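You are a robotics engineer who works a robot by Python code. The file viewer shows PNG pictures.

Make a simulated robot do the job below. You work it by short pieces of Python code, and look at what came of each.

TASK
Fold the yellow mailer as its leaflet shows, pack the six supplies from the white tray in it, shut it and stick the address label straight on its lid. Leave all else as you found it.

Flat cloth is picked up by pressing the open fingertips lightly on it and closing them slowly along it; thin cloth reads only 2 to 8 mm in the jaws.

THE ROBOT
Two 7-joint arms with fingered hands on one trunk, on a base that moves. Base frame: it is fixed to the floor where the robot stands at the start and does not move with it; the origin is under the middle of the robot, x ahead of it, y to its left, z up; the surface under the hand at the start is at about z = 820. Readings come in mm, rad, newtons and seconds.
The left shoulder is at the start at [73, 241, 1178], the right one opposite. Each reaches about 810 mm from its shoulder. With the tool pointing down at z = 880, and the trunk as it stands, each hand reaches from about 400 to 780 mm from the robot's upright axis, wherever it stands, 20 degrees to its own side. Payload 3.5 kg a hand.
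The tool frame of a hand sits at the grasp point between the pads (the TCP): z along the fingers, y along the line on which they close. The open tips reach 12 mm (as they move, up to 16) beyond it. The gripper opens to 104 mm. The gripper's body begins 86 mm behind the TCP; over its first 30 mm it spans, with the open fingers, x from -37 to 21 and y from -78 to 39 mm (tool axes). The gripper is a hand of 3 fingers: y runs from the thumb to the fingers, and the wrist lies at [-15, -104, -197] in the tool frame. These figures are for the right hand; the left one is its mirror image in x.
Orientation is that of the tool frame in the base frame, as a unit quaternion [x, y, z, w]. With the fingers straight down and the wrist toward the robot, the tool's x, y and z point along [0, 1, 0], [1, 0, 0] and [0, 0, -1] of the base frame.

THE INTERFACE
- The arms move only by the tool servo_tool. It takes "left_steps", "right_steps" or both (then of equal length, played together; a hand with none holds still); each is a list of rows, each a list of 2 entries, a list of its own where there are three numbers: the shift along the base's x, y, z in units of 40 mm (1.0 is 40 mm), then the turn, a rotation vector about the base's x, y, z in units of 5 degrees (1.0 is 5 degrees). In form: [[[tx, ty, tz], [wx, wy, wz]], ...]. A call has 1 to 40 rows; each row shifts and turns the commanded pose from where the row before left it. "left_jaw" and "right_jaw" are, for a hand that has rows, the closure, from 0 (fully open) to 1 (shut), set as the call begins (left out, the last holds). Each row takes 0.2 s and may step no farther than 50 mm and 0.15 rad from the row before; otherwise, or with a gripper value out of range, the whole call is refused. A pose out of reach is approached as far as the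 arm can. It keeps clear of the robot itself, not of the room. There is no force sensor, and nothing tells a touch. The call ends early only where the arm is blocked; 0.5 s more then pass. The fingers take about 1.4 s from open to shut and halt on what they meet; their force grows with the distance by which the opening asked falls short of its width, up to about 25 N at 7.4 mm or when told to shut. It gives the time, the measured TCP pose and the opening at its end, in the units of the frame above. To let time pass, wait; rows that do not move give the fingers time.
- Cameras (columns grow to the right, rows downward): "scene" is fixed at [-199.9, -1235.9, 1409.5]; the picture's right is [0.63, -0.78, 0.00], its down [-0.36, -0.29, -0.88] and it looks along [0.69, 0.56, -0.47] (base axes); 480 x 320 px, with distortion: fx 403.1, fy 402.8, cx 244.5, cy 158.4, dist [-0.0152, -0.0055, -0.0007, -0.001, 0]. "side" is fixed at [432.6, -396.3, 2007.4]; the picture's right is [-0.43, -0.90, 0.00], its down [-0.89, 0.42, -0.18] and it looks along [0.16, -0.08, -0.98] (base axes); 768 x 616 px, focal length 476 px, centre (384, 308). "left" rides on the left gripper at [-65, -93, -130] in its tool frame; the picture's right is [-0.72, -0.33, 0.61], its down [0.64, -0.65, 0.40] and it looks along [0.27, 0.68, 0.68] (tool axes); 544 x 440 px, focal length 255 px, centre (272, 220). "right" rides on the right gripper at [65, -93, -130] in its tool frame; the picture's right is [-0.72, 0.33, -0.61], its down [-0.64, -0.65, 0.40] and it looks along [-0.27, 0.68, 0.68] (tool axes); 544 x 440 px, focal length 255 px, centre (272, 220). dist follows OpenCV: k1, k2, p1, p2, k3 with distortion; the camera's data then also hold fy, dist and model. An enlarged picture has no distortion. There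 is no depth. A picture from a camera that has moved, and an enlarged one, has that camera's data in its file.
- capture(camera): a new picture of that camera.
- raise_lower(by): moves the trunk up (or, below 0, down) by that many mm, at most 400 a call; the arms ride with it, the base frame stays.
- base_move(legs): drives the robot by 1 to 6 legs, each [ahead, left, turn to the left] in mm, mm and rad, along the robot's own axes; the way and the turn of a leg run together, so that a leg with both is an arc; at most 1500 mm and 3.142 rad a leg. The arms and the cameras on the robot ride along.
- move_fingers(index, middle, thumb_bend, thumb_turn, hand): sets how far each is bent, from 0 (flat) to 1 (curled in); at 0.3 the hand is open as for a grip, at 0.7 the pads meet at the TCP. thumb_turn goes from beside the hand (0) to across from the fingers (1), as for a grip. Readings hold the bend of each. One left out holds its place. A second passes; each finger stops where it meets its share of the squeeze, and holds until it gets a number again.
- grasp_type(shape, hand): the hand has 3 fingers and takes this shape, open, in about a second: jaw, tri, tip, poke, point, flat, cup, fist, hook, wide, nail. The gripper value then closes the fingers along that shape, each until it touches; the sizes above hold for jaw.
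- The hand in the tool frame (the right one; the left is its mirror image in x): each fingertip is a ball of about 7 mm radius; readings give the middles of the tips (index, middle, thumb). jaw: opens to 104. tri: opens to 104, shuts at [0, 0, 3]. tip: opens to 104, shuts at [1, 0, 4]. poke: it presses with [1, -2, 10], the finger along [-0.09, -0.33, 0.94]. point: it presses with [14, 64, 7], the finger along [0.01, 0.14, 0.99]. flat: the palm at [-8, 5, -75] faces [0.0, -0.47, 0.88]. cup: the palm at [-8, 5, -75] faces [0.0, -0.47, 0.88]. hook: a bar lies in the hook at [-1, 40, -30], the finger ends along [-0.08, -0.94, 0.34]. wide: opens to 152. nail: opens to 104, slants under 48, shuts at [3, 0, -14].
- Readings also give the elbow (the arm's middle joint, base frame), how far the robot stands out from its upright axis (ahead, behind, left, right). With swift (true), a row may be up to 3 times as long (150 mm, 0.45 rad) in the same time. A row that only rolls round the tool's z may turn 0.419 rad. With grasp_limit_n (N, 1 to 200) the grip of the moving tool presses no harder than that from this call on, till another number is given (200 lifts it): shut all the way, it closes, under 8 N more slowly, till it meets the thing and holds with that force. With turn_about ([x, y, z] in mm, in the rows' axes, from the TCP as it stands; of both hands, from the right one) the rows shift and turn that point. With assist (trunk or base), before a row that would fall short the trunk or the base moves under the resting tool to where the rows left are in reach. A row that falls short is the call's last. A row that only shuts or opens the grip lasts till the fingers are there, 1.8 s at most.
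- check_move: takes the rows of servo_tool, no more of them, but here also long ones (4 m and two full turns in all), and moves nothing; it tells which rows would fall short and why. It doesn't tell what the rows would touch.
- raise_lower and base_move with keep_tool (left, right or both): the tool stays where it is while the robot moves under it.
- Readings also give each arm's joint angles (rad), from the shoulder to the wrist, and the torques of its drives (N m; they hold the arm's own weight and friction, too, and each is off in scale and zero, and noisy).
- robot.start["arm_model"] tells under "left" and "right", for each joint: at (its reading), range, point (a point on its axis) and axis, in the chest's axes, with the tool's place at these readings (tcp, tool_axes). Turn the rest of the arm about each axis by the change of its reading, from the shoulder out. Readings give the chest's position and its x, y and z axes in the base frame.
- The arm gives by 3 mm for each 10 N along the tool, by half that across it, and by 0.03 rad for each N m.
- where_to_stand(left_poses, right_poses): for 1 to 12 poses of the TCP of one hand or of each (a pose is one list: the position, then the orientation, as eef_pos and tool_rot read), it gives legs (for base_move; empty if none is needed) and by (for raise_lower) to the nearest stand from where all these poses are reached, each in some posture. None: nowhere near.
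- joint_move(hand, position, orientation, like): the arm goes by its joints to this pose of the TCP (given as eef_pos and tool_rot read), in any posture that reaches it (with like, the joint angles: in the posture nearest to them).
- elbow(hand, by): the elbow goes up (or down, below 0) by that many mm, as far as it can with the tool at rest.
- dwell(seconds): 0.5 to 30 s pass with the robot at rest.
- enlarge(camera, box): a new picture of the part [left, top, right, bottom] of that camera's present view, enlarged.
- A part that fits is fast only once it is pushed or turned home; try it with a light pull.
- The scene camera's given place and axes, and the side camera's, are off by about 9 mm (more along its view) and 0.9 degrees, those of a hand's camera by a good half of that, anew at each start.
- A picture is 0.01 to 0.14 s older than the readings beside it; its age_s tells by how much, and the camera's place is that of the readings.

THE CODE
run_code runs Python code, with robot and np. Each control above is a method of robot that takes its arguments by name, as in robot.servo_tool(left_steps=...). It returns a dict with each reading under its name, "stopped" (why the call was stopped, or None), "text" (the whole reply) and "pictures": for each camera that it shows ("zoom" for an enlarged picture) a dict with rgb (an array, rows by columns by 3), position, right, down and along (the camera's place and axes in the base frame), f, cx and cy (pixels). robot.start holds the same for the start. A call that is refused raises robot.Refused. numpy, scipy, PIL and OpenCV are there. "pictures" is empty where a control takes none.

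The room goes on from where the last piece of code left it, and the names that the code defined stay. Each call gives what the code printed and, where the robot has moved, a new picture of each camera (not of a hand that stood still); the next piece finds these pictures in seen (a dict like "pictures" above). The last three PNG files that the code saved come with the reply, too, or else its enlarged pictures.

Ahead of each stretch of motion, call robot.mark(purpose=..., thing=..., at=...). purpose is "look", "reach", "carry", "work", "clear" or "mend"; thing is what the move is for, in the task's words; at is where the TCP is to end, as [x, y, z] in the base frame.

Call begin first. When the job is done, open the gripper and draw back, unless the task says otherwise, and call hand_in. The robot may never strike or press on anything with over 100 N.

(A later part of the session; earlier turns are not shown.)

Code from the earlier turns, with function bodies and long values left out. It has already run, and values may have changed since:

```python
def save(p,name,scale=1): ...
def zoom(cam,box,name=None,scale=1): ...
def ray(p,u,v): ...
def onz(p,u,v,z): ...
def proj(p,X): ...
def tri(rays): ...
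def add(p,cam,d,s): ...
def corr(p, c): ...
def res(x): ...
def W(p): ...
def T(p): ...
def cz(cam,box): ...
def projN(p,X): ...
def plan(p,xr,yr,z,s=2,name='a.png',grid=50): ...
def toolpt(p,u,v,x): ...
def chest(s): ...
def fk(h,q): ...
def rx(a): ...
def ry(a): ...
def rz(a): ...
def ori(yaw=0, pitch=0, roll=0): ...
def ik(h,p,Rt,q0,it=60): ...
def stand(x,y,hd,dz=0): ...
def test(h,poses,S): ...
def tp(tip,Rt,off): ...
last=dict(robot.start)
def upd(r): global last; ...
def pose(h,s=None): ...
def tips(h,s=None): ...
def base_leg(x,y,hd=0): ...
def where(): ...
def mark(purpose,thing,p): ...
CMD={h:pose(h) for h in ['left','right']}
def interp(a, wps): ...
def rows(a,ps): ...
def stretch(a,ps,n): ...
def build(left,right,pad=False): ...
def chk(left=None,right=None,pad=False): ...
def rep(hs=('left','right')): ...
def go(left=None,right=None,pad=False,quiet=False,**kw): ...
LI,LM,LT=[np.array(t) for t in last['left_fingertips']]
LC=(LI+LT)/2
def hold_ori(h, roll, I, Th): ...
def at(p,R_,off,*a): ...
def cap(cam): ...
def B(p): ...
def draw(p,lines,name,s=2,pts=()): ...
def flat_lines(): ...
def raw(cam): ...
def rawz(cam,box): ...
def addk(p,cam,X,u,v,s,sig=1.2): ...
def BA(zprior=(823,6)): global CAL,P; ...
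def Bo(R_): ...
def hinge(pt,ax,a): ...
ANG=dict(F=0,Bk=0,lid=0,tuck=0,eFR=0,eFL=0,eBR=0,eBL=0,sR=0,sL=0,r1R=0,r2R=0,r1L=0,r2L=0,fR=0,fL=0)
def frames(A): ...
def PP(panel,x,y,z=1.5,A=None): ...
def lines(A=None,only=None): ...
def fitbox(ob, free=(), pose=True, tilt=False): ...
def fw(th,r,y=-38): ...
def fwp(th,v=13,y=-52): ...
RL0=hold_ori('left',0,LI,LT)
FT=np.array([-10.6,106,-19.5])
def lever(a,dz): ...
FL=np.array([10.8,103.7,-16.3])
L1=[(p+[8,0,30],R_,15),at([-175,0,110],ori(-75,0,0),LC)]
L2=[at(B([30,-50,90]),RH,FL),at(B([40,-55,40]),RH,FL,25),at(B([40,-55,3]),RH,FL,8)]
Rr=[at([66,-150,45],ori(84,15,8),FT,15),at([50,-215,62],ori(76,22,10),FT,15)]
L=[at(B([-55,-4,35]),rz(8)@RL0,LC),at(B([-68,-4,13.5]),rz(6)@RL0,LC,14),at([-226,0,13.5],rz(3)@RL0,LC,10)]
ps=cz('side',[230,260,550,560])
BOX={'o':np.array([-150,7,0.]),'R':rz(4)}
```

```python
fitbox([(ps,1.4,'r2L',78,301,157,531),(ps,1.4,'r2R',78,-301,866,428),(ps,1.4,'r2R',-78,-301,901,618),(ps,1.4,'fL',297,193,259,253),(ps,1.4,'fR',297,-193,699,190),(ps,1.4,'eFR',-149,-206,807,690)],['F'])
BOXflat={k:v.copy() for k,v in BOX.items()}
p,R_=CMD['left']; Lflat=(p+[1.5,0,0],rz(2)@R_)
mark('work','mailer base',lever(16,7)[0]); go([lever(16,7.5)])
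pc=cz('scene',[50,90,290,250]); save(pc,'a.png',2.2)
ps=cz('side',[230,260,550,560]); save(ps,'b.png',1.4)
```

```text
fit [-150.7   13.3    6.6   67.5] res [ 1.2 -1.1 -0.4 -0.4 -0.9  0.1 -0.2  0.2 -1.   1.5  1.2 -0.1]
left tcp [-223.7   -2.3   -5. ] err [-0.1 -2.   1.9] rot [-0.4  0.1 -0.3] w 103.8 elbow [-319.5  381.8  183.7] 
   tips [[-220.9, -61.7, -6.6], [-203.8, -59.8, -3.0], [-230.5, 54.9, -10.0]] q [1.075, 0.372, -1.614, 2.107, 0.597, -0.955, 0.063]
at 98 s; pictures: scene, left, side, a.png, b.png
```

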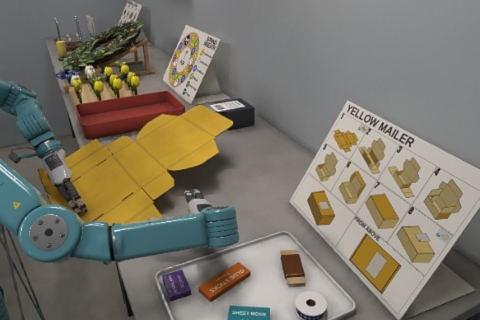

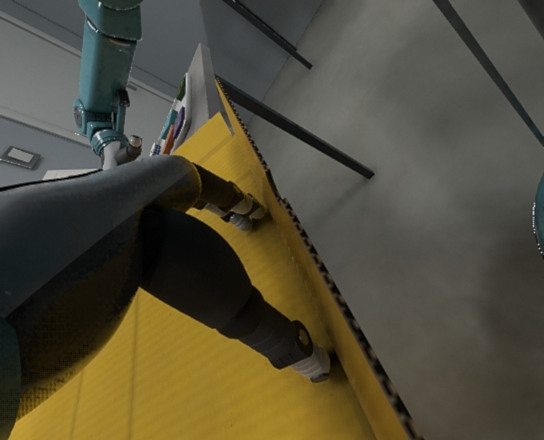

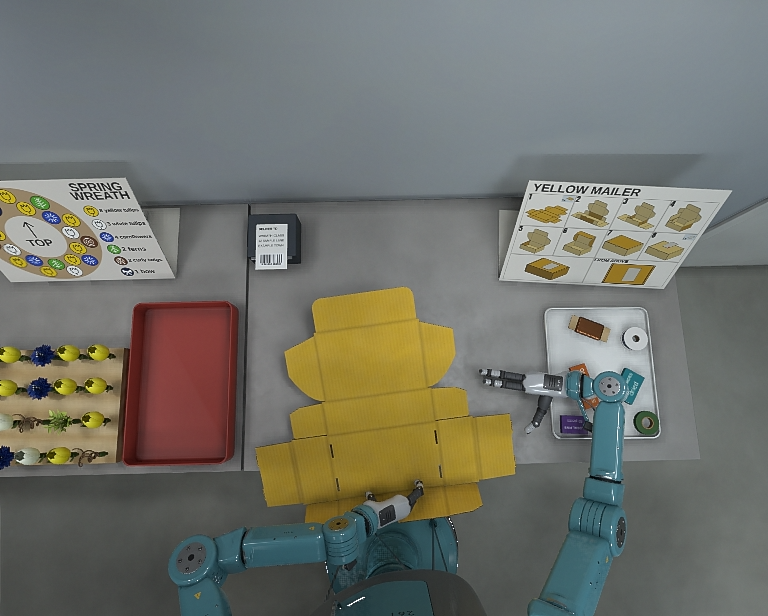

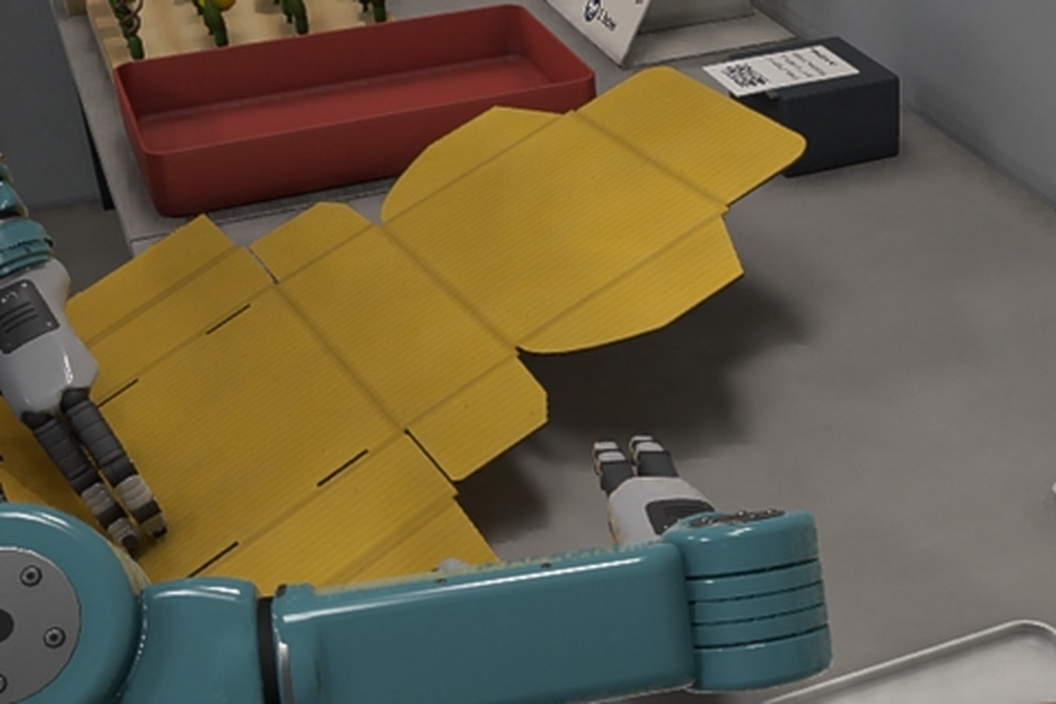

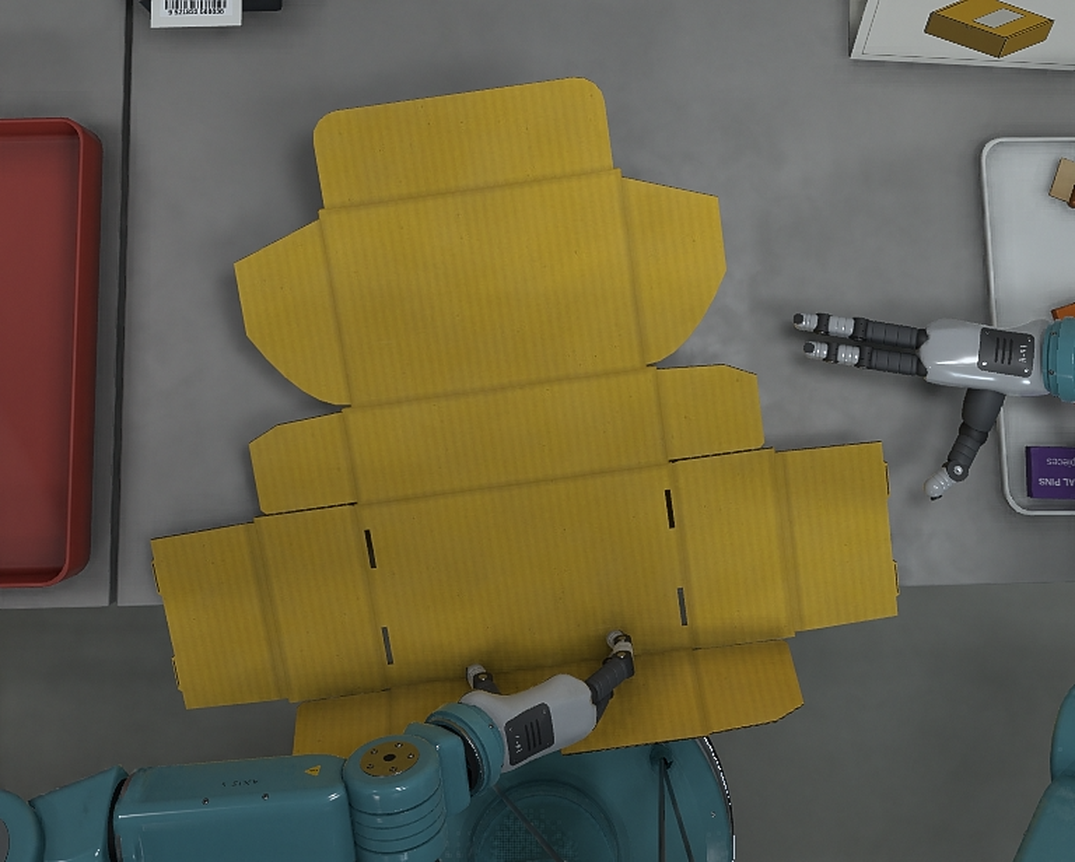

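```python
fitbox([(ps,1.4,'r2L',78,301,150,540),(ps,1.4,'r2L',-78,301,188,709),(ps,1.4,'r2R',78,-301,881,441),(ps,1.4,'r2R',-78,-301,898,615),(ps,1.4,'fL',297,193,234,264),(ps,1.4,'fR',297,-193,718,196),(ps,1.4,'eFR',-149,-206,803,704),(ps,1.4,'eBR',149,-206,756,374),
(pc,2.2,'fL',297,193,497,106),(pc,2.2,'r2L',78,301,204,214),(pc,2.2,'fR',297,-193,744,273),(pc,2.2,'lid',330,-120,727,210),(pc,2.2,'eBR',149,-206,547,421),(pc,2.2,'sR',85,-213.3,459,493)],['F','Bk'],tilt=True)
for a in [('lid',182,-105),('lid',205,-95),('fR',205,-173),('eBR',160,-183),('eBR',149,-206),('r2R',78,-301),('sR',85,-213),('Bk',84,-127)]: print(a,PP(*a))
print(last['right_fingertips'])
```

```text
fit [-151.8   12.9    7.1    8.6  -21.2   -2.6   69.5   -1.7] res [ 0.9 -0.8 -1.4 -0.4  0.4 -0.2  0.2 -0.4  0.2  0.4 -0.1  1.1  0.5 -0.  -0.5 -0.3 -1.5  0.6  0.  -0.2 -0.1  0.9  0.9 -0.9  0.7  0.3 -0.7 -0.8]
('lid', 182, -105) [ 28.4 -70.2  77.3]
('lid', 205, -95) [ 48.9 -57.6  84.6]
('fR', 205, -173) [  57.3 -135.1   87.9]
('eBR', 160, -183) [  16.2 -150.3   73.3]
('eBR', 149, -206) [   8.4 -174.4   70.6]
('r2R', 78, -301) [ -47.7 -277.    50.9]
('sR', 85, -213) [ -50.7 -188.8   49.7]
('Bk', 84, -127) [ -60.9 -103.5   45.7]
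[[11.0, 98.6, -26.6], [-9.7, 106.8, -19.0], [97.9, -7.0, -63.7]]
at 98 s; pictures: none, as the robot has not moved
```

```python
FI=np.array([11.5,97.5,-25.7])
Rr=[at([58,-170,59],ori(85,26,14),FT,20),at([56,-56,59],ori(91,26,14),FT,18)]
if chk(None,Rr):
    mark('reach','mailer back wall',Rr[-1][0]); go(None,Rr)
    ps=cz('side',[330,290,590,500]); draw(ps,lines(),'a.png',1.3,list(tips('right')))
```

```text
10 rows: every row is in reach
right tcp [  30.5 -144.3    2.1] err [-1.3 -1.1  2.6] rot [-0.2 -0.3 -0.3] w 125.6 elbow [-196.3 -305.   178.1] 
   tips [[34.7, -67.0, 69.7], [53.9, -56.1, 61.6], [-51.4, -179.3, 78.1]] q [0.883, 0.499, -0.223, 0.735, 1.62, -1.651, -1.45]
at 101 s; pictures: scene, right, side, a.png
```

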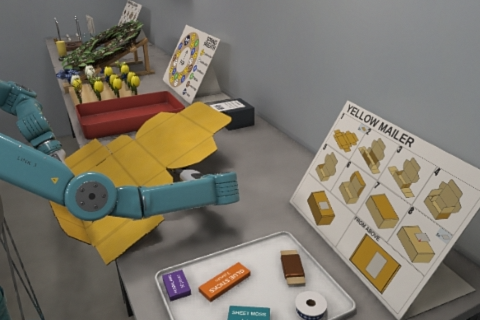

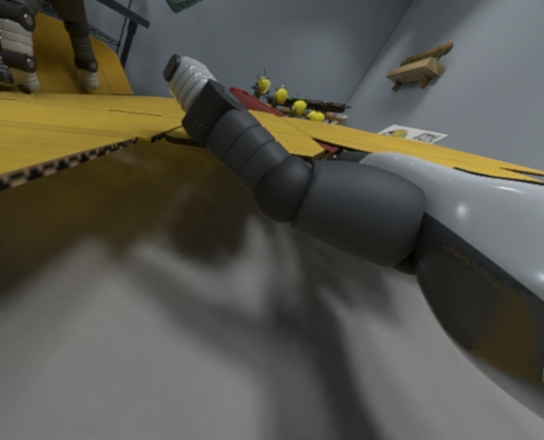

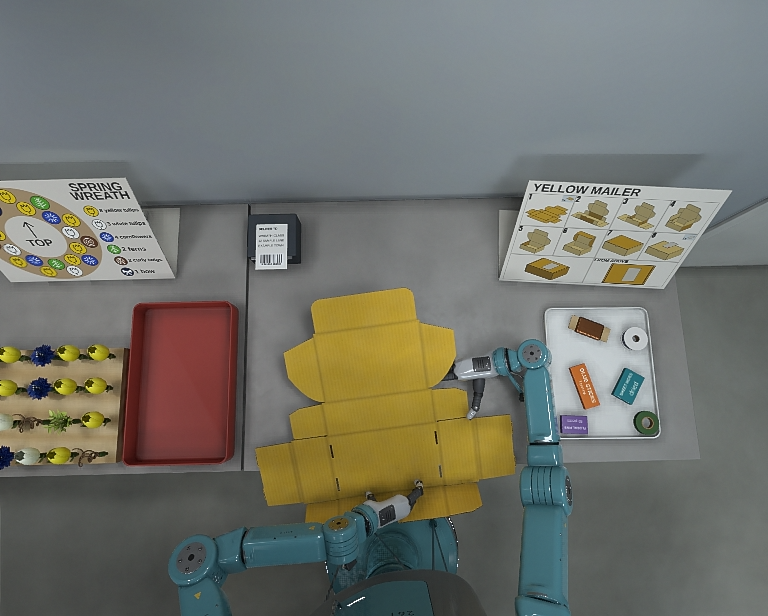

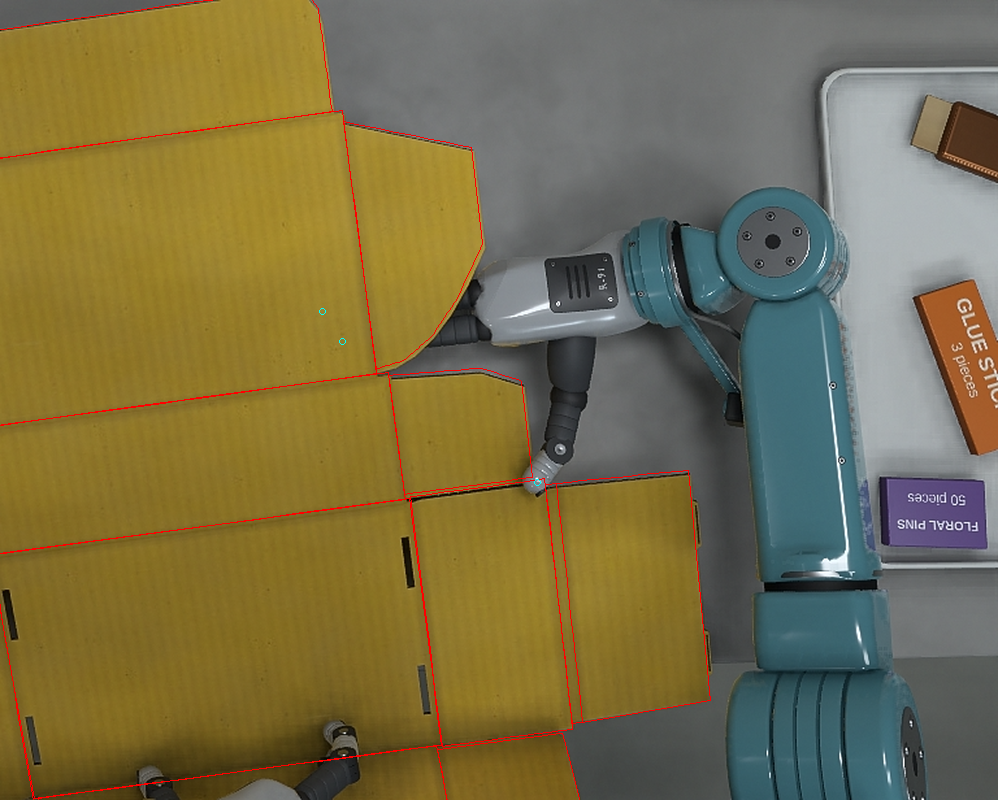

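```python
BOX={'o':np.array([-151.,13,0.]),'R':rz(7.1)}
RL14=Bo(hold_ori('left',14,LI,LT))
hp=B([42,-15,0])
L=[at([-218,-1,3],RL14,LC,20),at([hp[0],hp[1],44],RL14,LC,42),at(hp+[0,0,12],RL14,LC,9),at(hp+[0,0,3],RL14,LC,5)]
if chk(L):
    mark('work','mailer base',L[-1][0]); go(L)
ANG['Bk']=42
pc=cz('scene',[50,60,290,250]); draw(pc,lines(),'a.png',2.2,list(tips('right')))
ps=cz('side',[230,260,550,560]); draw(ps,lines(),'b.png',1.4,list(tips('right')))
```

```text
10 rows: every row is in reach
left tcp [-103.6    0.7   12.3] err [ 1.3 -2.4  6.1] rot [-0.2 -0.1  0.1] w 101.4 elbow [-274.4  355.3  223.6] 
   tips [[-98.9, -58.5, 10.7], [-82.2, -56.0, 12.8], [-113.4, 60.4, 10.3]] q [1.253, 0.244, -1.532, 1.691, 1.0, -0.85, -0.211]
at 103 s; pictures: scene, left, side, a.png, b.png
```

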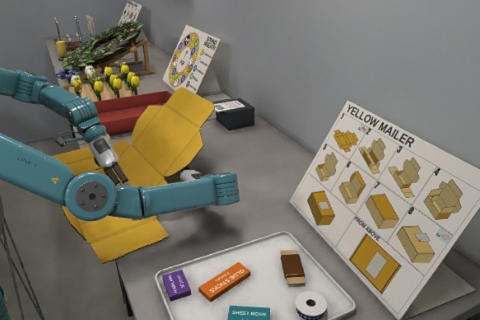

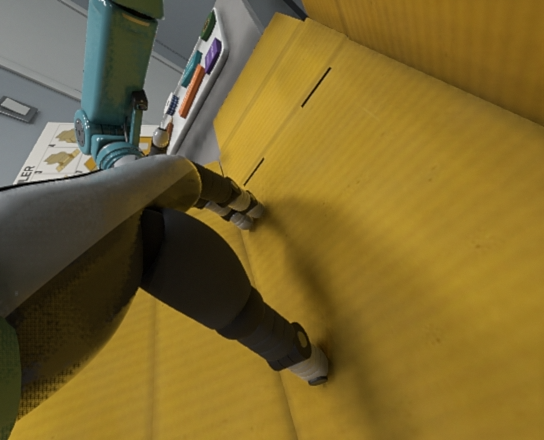

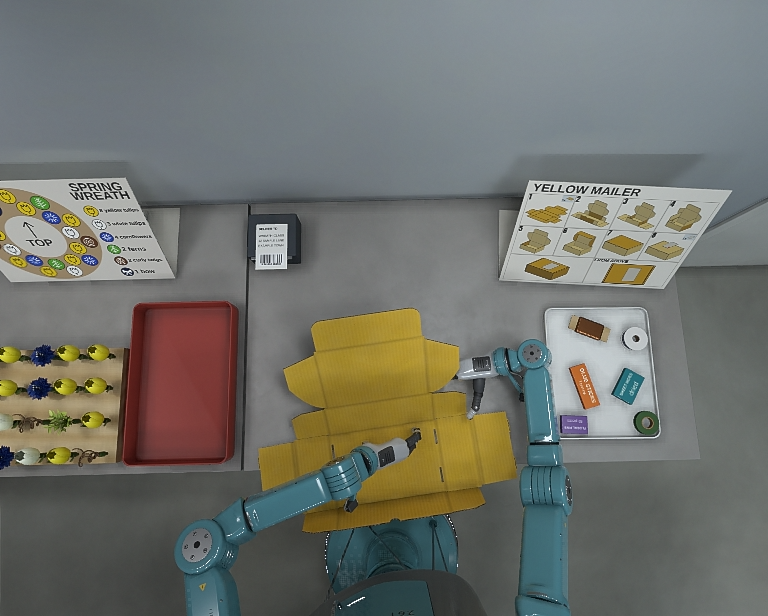

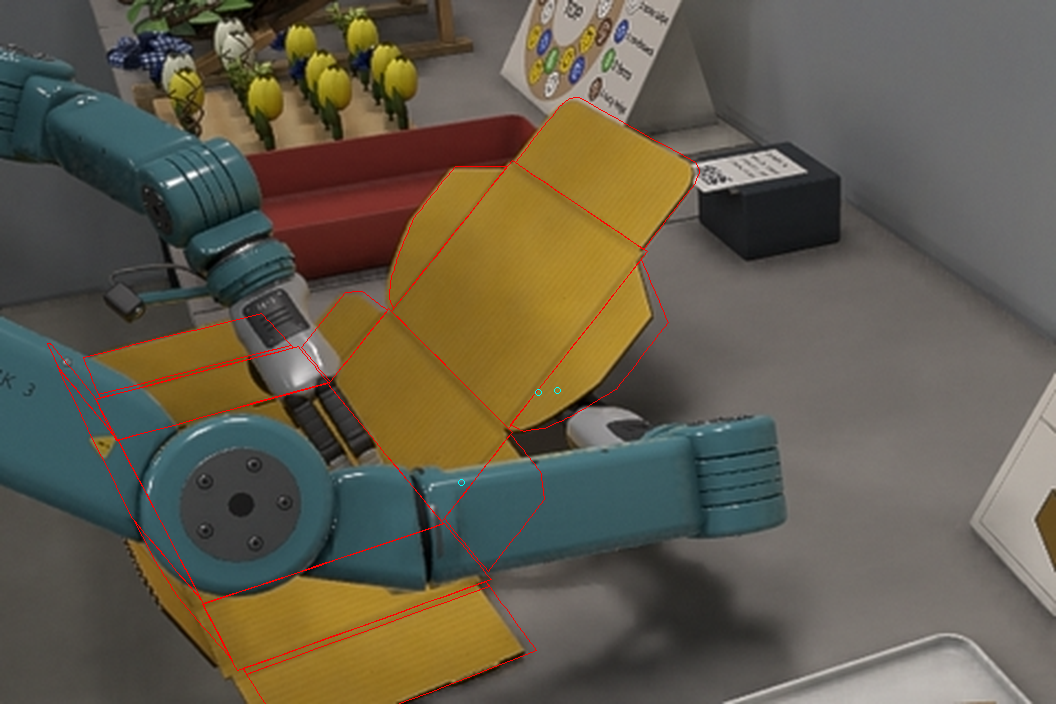

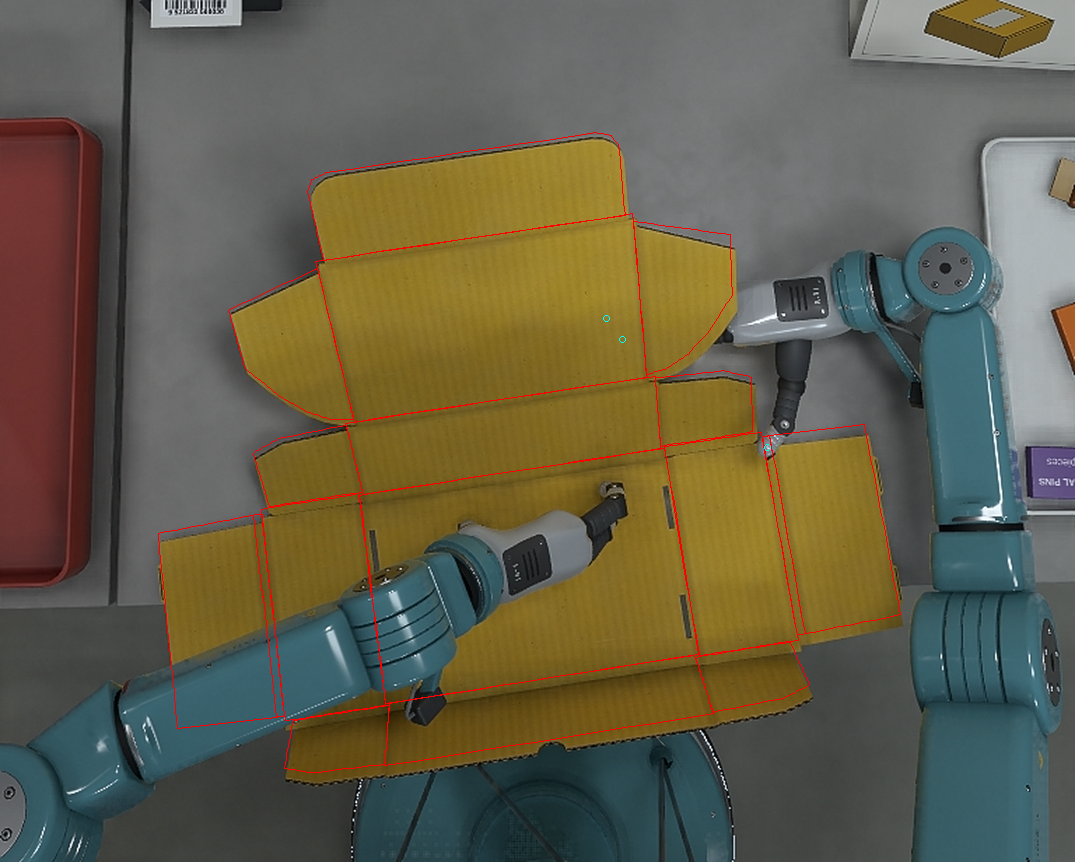

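```python
fitbox([(ps,1.4,'r2L',78,301,159,542),(ps,1.4,'r2R',78,-301,867,436),(ps,1.4,'r2R',-78,-301,902,626),(ps,1.4,'fL',297,193,230,315),(ps,1.4,'eFR',-149,-206,810,698),(ps,1.4,'eBR',149,-206,753,384),(pc,2.2,'r2R',78,-301,524,654),(pc,2.2,'fL',297,193,452,169)],['F','Bk'])
def bw(th,r,y=-101):
    t=np.radians(th);return B([84+r*np.cos(t)+8.5*np.sin(t),y,1.5+r*np.sin(t)-8.5*np.cos(t)])
def bwp(th,v=14):
    r=np.interp(th,[25,40,70,135],[116,114,106,102])
    return at(bw(th,r),Bo(ori(np.interp(th,[25,45,90,135],[84,85,94,90]),np.interp(th,[25,40,100,135],[22,24,14,8]),np.interp(th,[40,100],[12,4]))),FI,v)
mark('clear','mailer back wall',bwp(26)[0]); go(None,[bwp(26,9)])
p,R_=CMD['left']
RH=Bo(ori(-18,0,6))
L1=[(p+[-6,0,32],R_,12),at(B([-5,-10,125]),Bo(ori(-68,0,5)),LC)]
go(L1,quiet=True)
upd(robot.grasp_type(shape='flat',hand='left'))
mark('reach','mailer base',at(B([42,-82,3]),RH,FL)[0])
L2=[at(B([34,-76,95]),RH,FL),at(B([42,-82,30]),RH,FL,25)]
if chk(L2): go(L2)
pc=cz('scene',[50,60,290,250]); draw(pc,lines(),'a.png',2.2,list(tips('right')))
ps=cz('side',[230,260,550,560]); draw(ps,lines(),'b.png',1.4,list(tips('right')))
```

```text
fit [-158.2   12.6    6.9   67.9   41. ] res [-0.2 -1.1 -0.7 -1.1 -0.3 -0.4  0.4  0.4  0.3 -0.  -0.3  1.7  0.3  0.8 -0.5  1.5]
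right tcp [  43.9 -146.1  -15.8] err [-0.4 -0.7  1.2] rot [0.2 0.1 0.1] w 129.6 elbow [-178.3 -298.1  195.3] 
   tips [[48.8, -65.2, 46.7], [64.0, -54.2, 39.1], [-39.4, -178.3, 59.7]] q [0.974, 0.468, -0.276, 0.574, 1.553, -1.632, -1.559]
10 rows: left hand would fall short: row 6, 7 (row 6: the arm would meet the robot's body; short by 3.0 mm and 0.035 rad; the last pose is in reach with the trunk moved by 50.0 mm; with assist the robot looks for a place from which the rows are in reach)
left fingertips at the last pose, as now bent (base frame): [[280.0, -431.0, 854.0], [302.0, -420.0, 853.0], [229.0, -436.0, 875.0]]
at 107 s; pictures: scene, right, left, side, a.png, b.png
```

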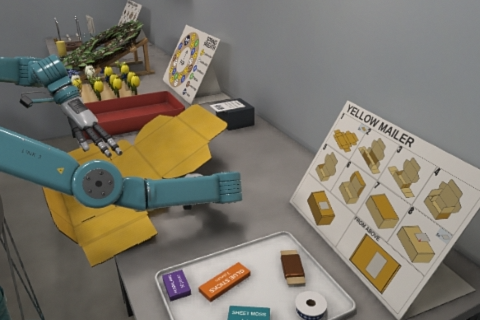

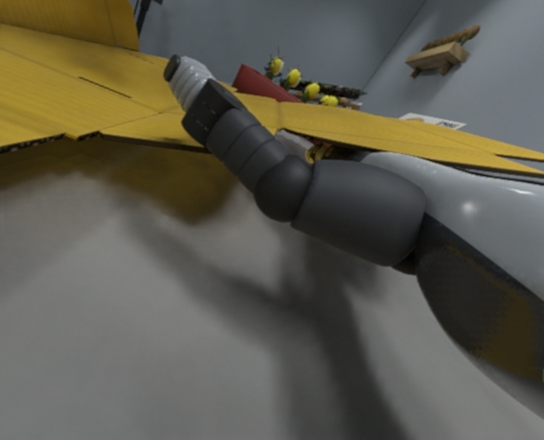

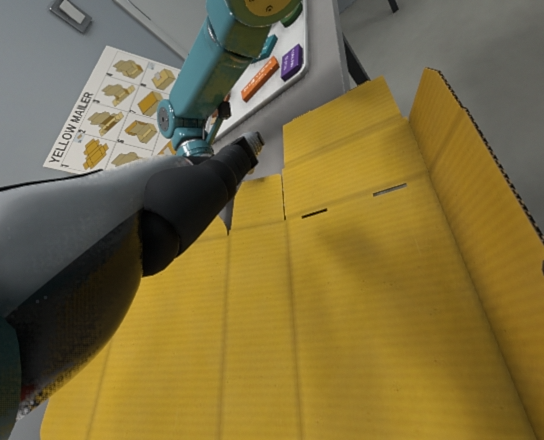

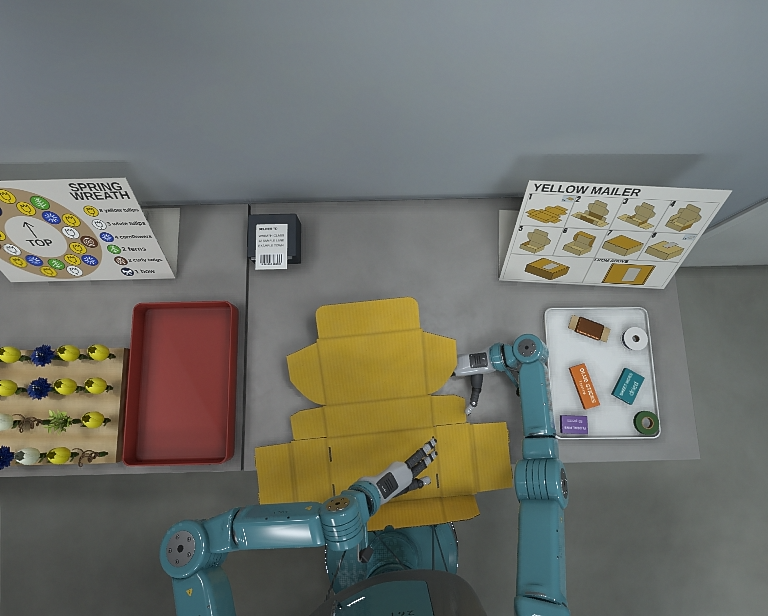

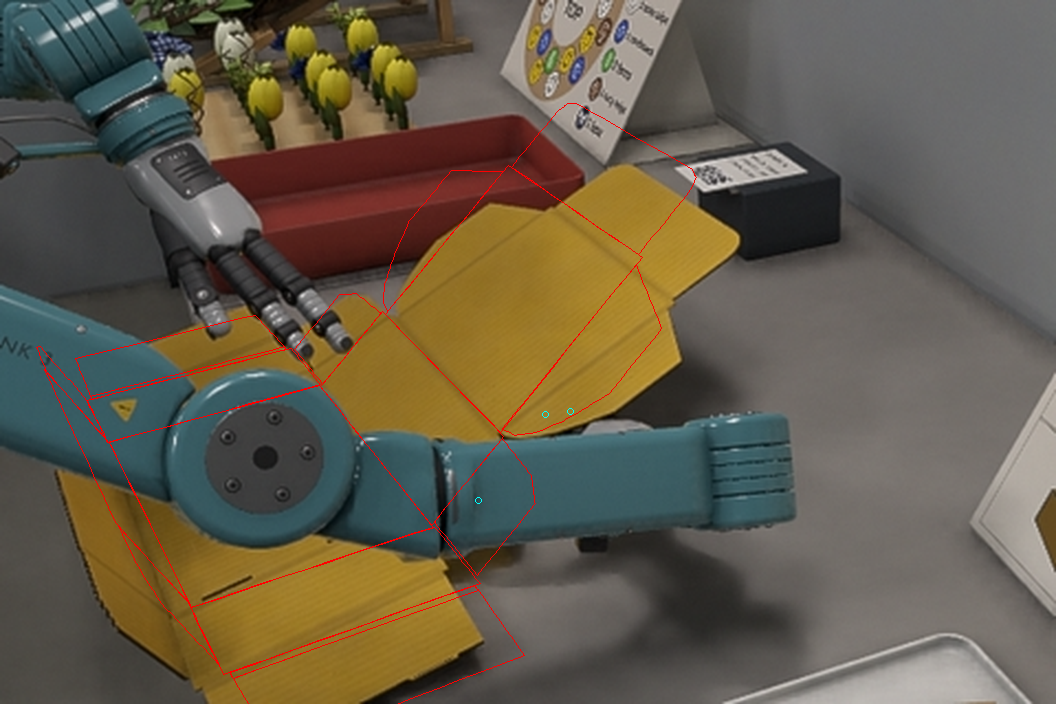

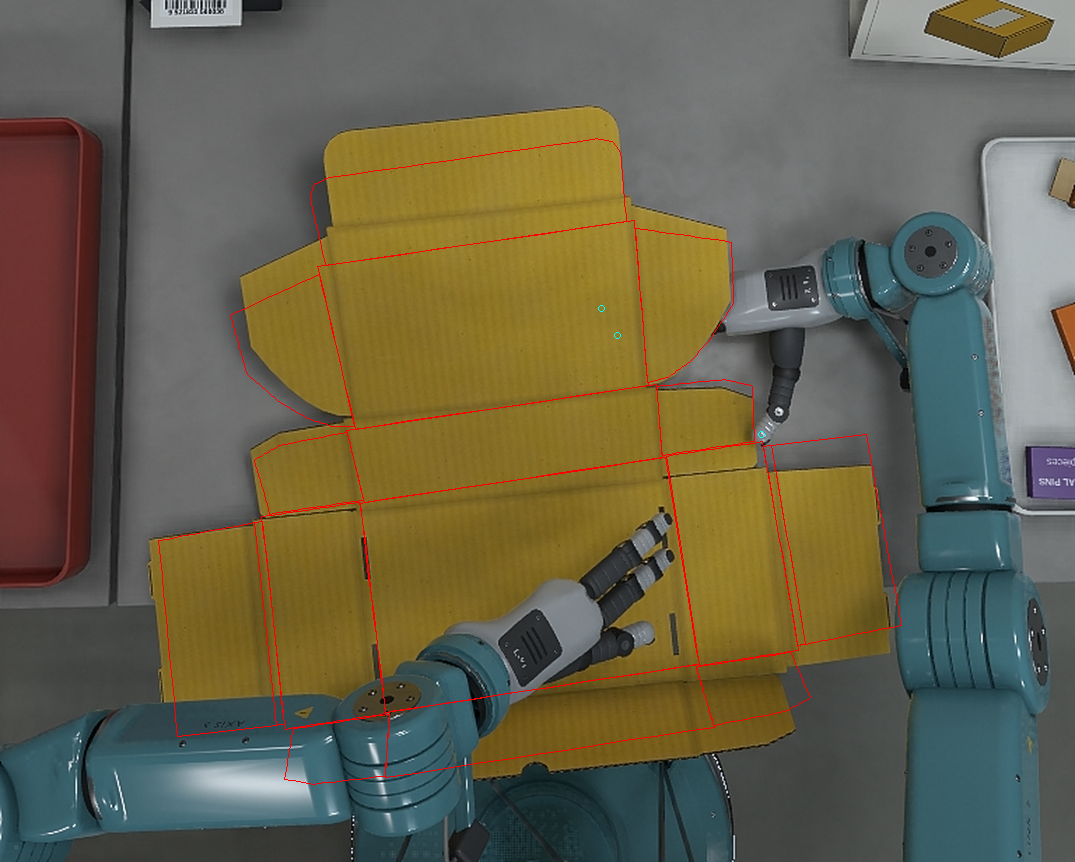

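```python
ANG['Bk']=12
fitbox([(ps,1.4,'r2L',78,301,149,540),(ps,1.4,'r2R',78,-301,872,464),(ps,1.4,'r2R',-78,-301,889,654),(ps,1.4,'fL',297,193,240,277),(ps,1.4,'eFR',-149,-206,795,732),(ps,1.4,'eBR',149,-206,753,397),(ps,1.4,'Bk',84,127,357,509),(ps,1.4,'lid',330,120,328,227),
(pc,2.2,'r2R',78,-301,484,642),(pc,2.2,'fL',297,193,491,204),(pc,2.2,'lid',330,-120,676,304),(pc,2.2,'eFR',-149,-206,117,630),(pc,2.2,'sR',85,-213,446,568),(pc,2.2,'sR',-85,-213,196,692)],['F','Bk'],tilt=True)
print(B([55,-82,0]),B([84,-82,0]))
for yw in(-18,-26,-34):
    Q=rz(5)@ori(yw,0,6); g=B([56,-82,0]); print(yw); chk([at([g[0]-6,g[1]+4,95],Q,FL),at([g[0],g[1],3],Q,FL)])
```

```text
fit [-167.4   19.3    4.4    1.3  -10.5   -0.5   68.3   13.8] res [ 0.2 -1.  -0.7  1.   0.5 -2.4  1.  -0.2 -0.2 -1.  -0.2  0.6  0.6  1.1 -0.2  0.7 -0.4 -0.   0.2 -0.4 -0.5  0.7 -0.6  0.4  0.4 -0.4 -0.8 -1.3]
[-107.3  -58.3   11.9] [-78.9 -56.2  17.2]
-18
10 rows: left hand would fall short: row 7, 8, 9, 10 (row 7: the arm would meet the robot's body; short by 12.0 mm and 0.105 rad; another posture of the arm reaches the last pose; with assist the robot looks for a place from which the rows are in reach)
left fingertips at the last pose, as now bent (base frame): [[282.0, -425.0, 827.0], [305.0, -415.0, 826.0], [232.0, -429.0, 848.0]]
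-26
9 rows: left hand would fall short: row 5, 6 (row 5: the arm would meet the robot's body; short by 10.0 mm and 0.087 rad; another posture of the arm reaches the last pose; with assist the robot looks for a place from which the rows are in reach)
left fingertips at the last pose, as now bent (base frame): [[281.0, -422.0, 827.0], [305.0, -415.0, 826.0], [230.0, -418.0, 848.0]]
-34
8 rows: left hand would fall short: row 4, 5 (row 4: the arm would meet the robot's body; short by 5.0 mm and 0.035 rad; another posture of the arm reaches the last pose; with assist the robot looks for a place from which the rows are in reach)
left fingertips at the last pose, as now bent (base frame): [[280.0, -419.0, 828.0], [305.0, -416.0, 827.0], [231.0, -408.0, 848.0]]
at 107 s; pictures: scene, side
```

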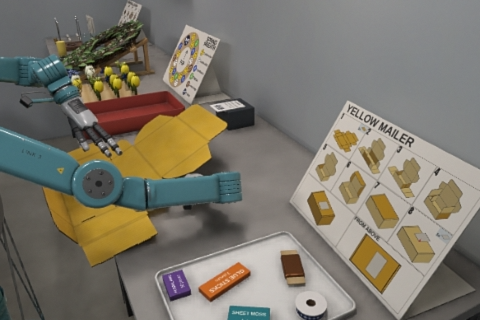

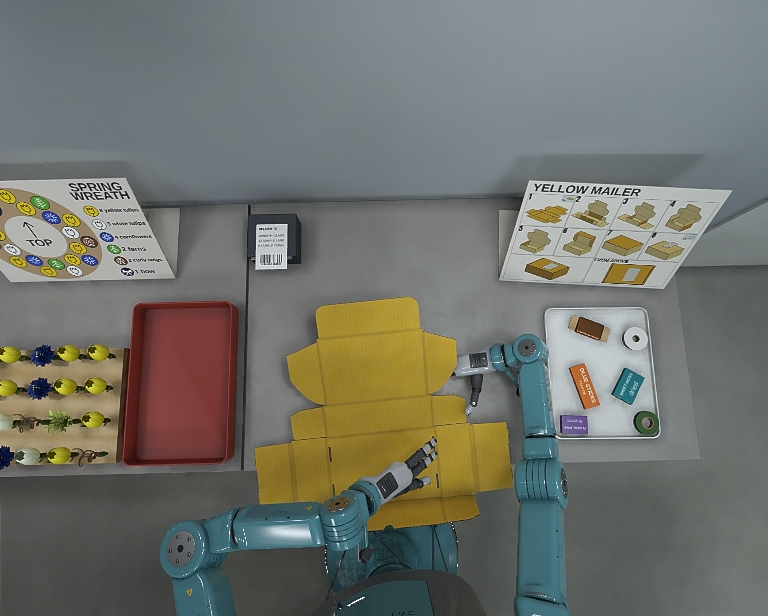

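```python
print(T(last['left_elbow']),last['left_joint angles'])
def chkq(left=None,right=None):
    d,n=build(left,right)
    if n>40: d={h:stretch(CMD[h],v,40) for h,v in d.items()}
    r=robot.check_move(**{h+'_steps':rows(CMD[h],v) for h,v in d.items()}); return r['text'].split('\n')[0][:170]
for y in (-82,-60,-40):
  for yw,pt in((-15,0),(-15,-6),(-30,-4),(-45,0)):
    Q=rz(5)@ori(yw,pt,6); g=B([56,y,0]); print(y,yw,pt,chkq([at([g[0]-6,g[1]+4,95],Q,FL),at([g[0],g[1],3],Q,FL)]))
```

```text
[-259.7  359.   270.9] [1.393, 0.25, -1.363, 2.023, 1.002, -1.255, 0.401]
-82 -15 0 left hand would fall short: row 7, 8, 9, 10 (row 7: the arm would meet the robot's body; short by 13.0 mm and 0.122 rad; another posture of the arm reaches the last pose;
-82 -15 -6 every row is in reach
-82 -30 -4 every row is in reach
-82 -45 0 left hand would fall short: row 3 (row 3: the arm would meet the robot's body; short by 4.0 mm and 0.017 rad; another posture of the arm reaches the last pose; with assis
-60 -15 0 left hand would fall short: row 7, 8, 9, 10 (row 7: the arm would meet the robot's body; short by 12.0 mm and 0.122 rad; the last pose is in reach with the trunk moved by
-60 -15 -6 every row is in reach
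-60 -30 -4 left hand would fall short: row 5 (row 5: the arm would meet the robot's body; short by 12.0 mm and 0.105 rad; another posture of the arm reaches the last pose; with assi
-60 -45 0 left hand would fall short: row 3 (row 3: the arm would meet the robot's body; short by 3.0 mm and 0.017 rad; another posture of the arm reaches the last pose; with assis
-40 -15 0 left hand would fall short: row 5, 6, 7 (row 5: the arm would meet the robot's body; short by 5.0 mm and 0.052 rad; the last pose is in reach with the trunk moved by 50.0
-40 -15 -6 every row is in reach
-40 -30 -4 left hand would fall short: row 5 (row 5: the arm would meet the robot's body; short by 15.0 mm and 0.122 rad; another posture of the arm reaches the last pose; with assi
-40 -45 0 every row is in reach
at 107 s; pictures: scene, side
```

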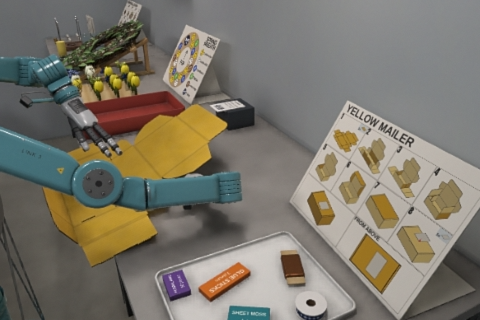

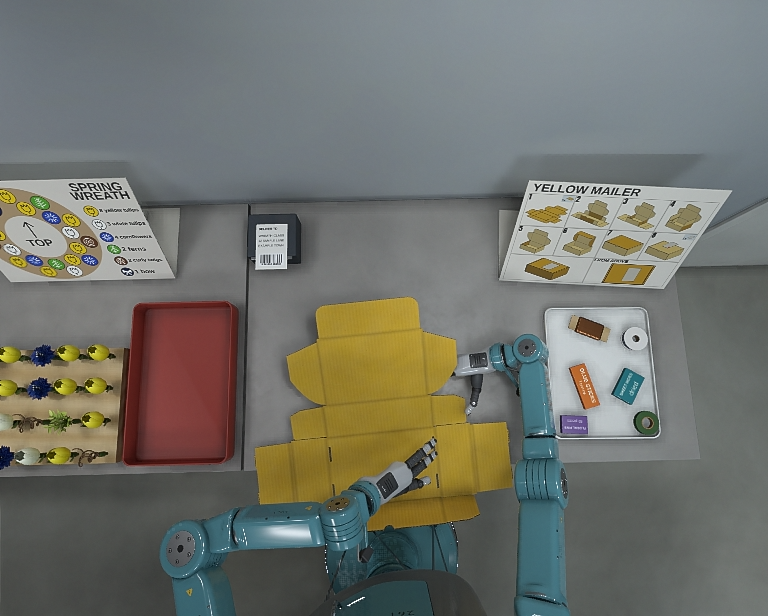

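```python
BOX={'o':np.array([-167.,19.3,0.]),'R':rz(4.4)}
RH=Bo(ori(-15,-6,6)); g=B([58,-76,0])
L=[at([g[0]-6,g[1]+4,90],RH,FL),at([g[0],g[1],30],RH,FL,30),at([g[0],g[1],1],RH,FL,7)]
if chk(L):
    mark('work','mailer base',L[-1][0]); go(L); print(last['left_fingertips'],last['left_joint torques'])
ANG['Bk']=24
ps=cz('side',[230,260,550,560]); draw(ps,lines(),'b.png',1.4,list(tips('right')))
```

```text
15 rows: every row is in reach
left tcp [-206.9  -44.    -3. ] err [ 1.3 -1.3  2.5] rot [-0.3 -0.5 -0.2] w 96.1 elbow [-281.9  244.2  180.2] 
   tips [[-113.7, -74.2, 11.2], [-97.3, -54.7, 10.6], [-154.7, -98.6, 34.6]] q [1.089, -0.106, -1.658, 1.829, 0.389, -1.747, 1.391]
[[-10.8, 95.3, -24.5], [11.2, 108.0, -22.8], [-39.9, 57.2, -47.4]] [5.43, -4.35, 2.65, 2.02, 0.1, 0.16, 0.02]
at 111 s; pictures: scene, right, left, side, b.png
```

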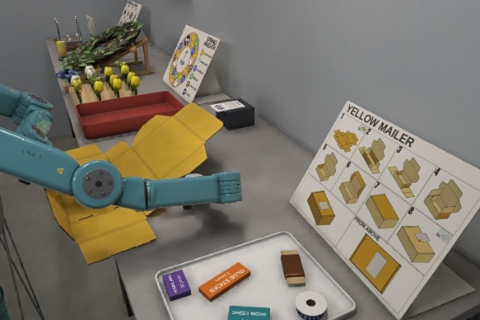

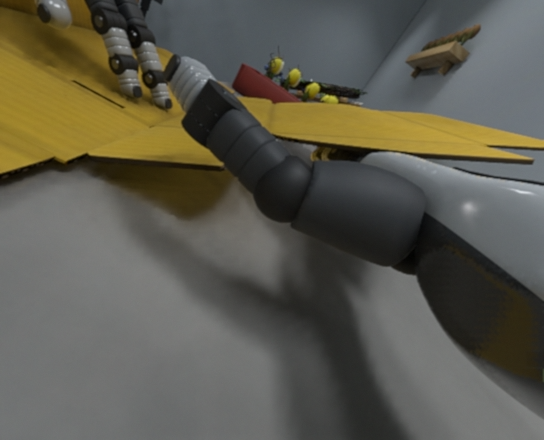

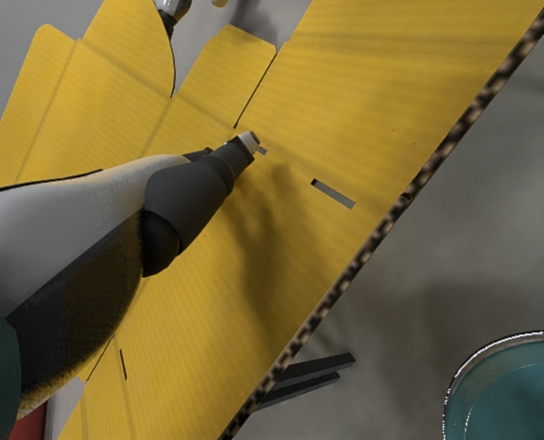

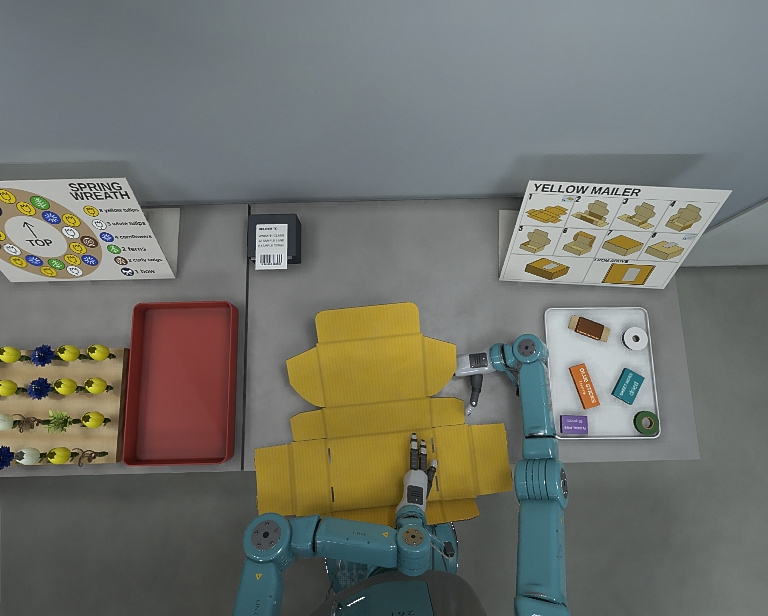

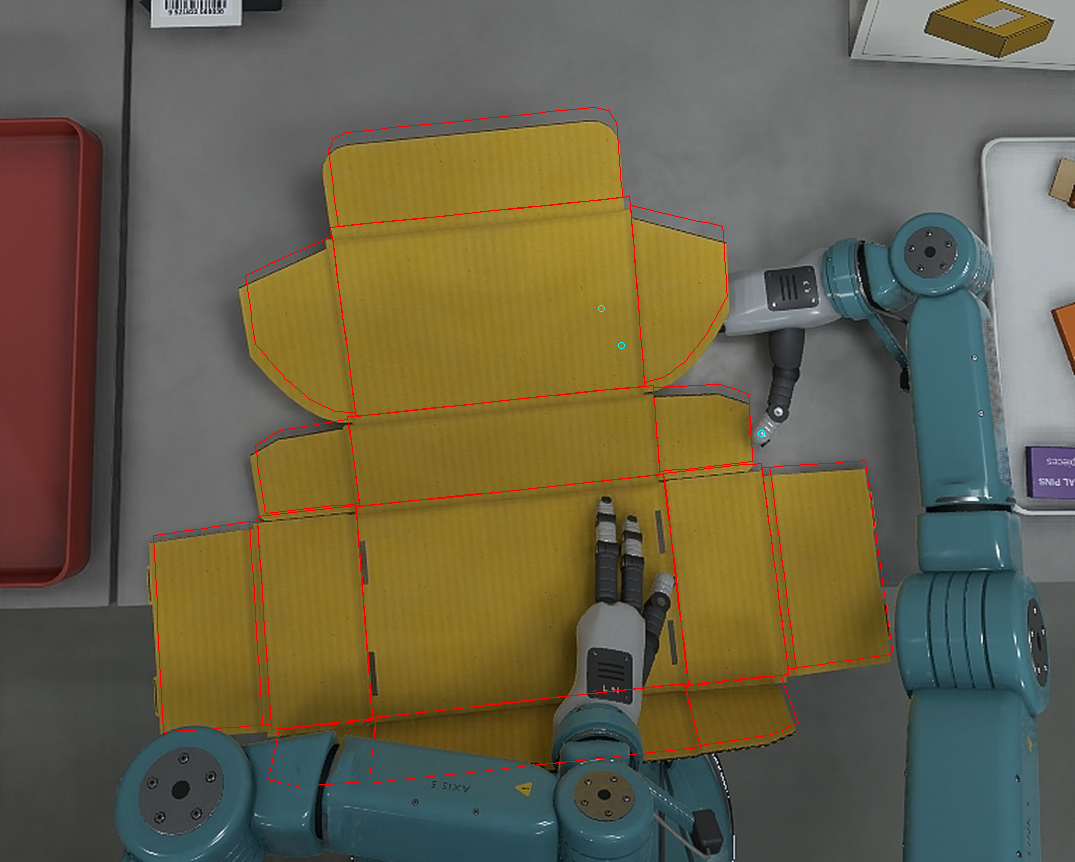

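```python
BOX={'o':np.array([-172.5,20.5,0.]),'R':rz(4.3)}
p,R_=CMD['left']
go([(p+[-3,0,-6],R_,3)]); print(last['left_fingertips'],last['left_joint torques'])
def bwp(th,v=14):
    r=np.interp(th,[25,40,70,135],[134,124,108,103])
    return at(bw(th,r),Bo(ori(np.interp(th,[25,45,90,135],[86,87,95,90]),np.interp(th,[25,40,100,135],[22,22,14,8]),np.interp(th,[40,100],[12,4]))),FI,v)
Rr=[bwp(t) for t in range(32,75,7)]
if chk(None,Rr):
    mark('work','mailer back wall',bwp(110)[0]); go(None,Rr); rep(['left'])
ANG['Bk']=74
pc=cz('scene',[50,60,290,250]); draw(pc,lines(),'a.png',2.2,list(tips('right')))
ps=cz('side',[230,260,550,560]); draw(ps,lines(),'b.png',1.4,list(tips('right')))
```

```text
left tcp [-208.9  -42.3   -6.5] err [2.4 0.5 5. ] rot [-0.4 -1.4  0.1] w 96.1 elbow [-287.7  245.1  172. ] 
   tips [[-114.2, -72.0, 9.4], [-99.4, -52.5, 8.7], [-157.0, -96.6, 31.9]] q [1.038, -0.101, -1.642, 1.829, 0.33, -1.756, 1.36]
[[-10.5, 96.8, -24.9], [11.2, 108.0, -22.8], [-39.9, 57.2, -47.4]] [4.21, -3.78, 1.44, 1.9, 1.13, 0.07, 0.03]
10 rows: every row is in reach
right tcp [ -30.2 -156.6   48.6] err [-0.8 -1.3  0.7] rot [ 0.   0.4 -0.1] w 127.3 elbow [-246.2 -364.1  158.6] 
   tips [[-40.3, -72.1, 102.5], [-23.2, -59.6, 97.1], [-115.7, -192.2, 120.1]] q [0.628, 0.67, -0.19, 1.407, 1.663, -1.655, -1.178]
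left tcp [-207.5  -43.4   -4.9] err [ 3.8 -0.7  6.6] rot [-0.5 -2.1  0. ] w 96.1 elbow [-290.2  245.9  168.4] 
   tips [[-113.0, -73.2, 12.4], [-100.9, -54.4, 8.0], [-156.2, -97.6, 34.3]] q [1.04, -0.099, -1.649, 1.838, 0.318, -1.758, 1.365]
at 115 s; pictures: scene, right, left, side, a.png, b.png
```

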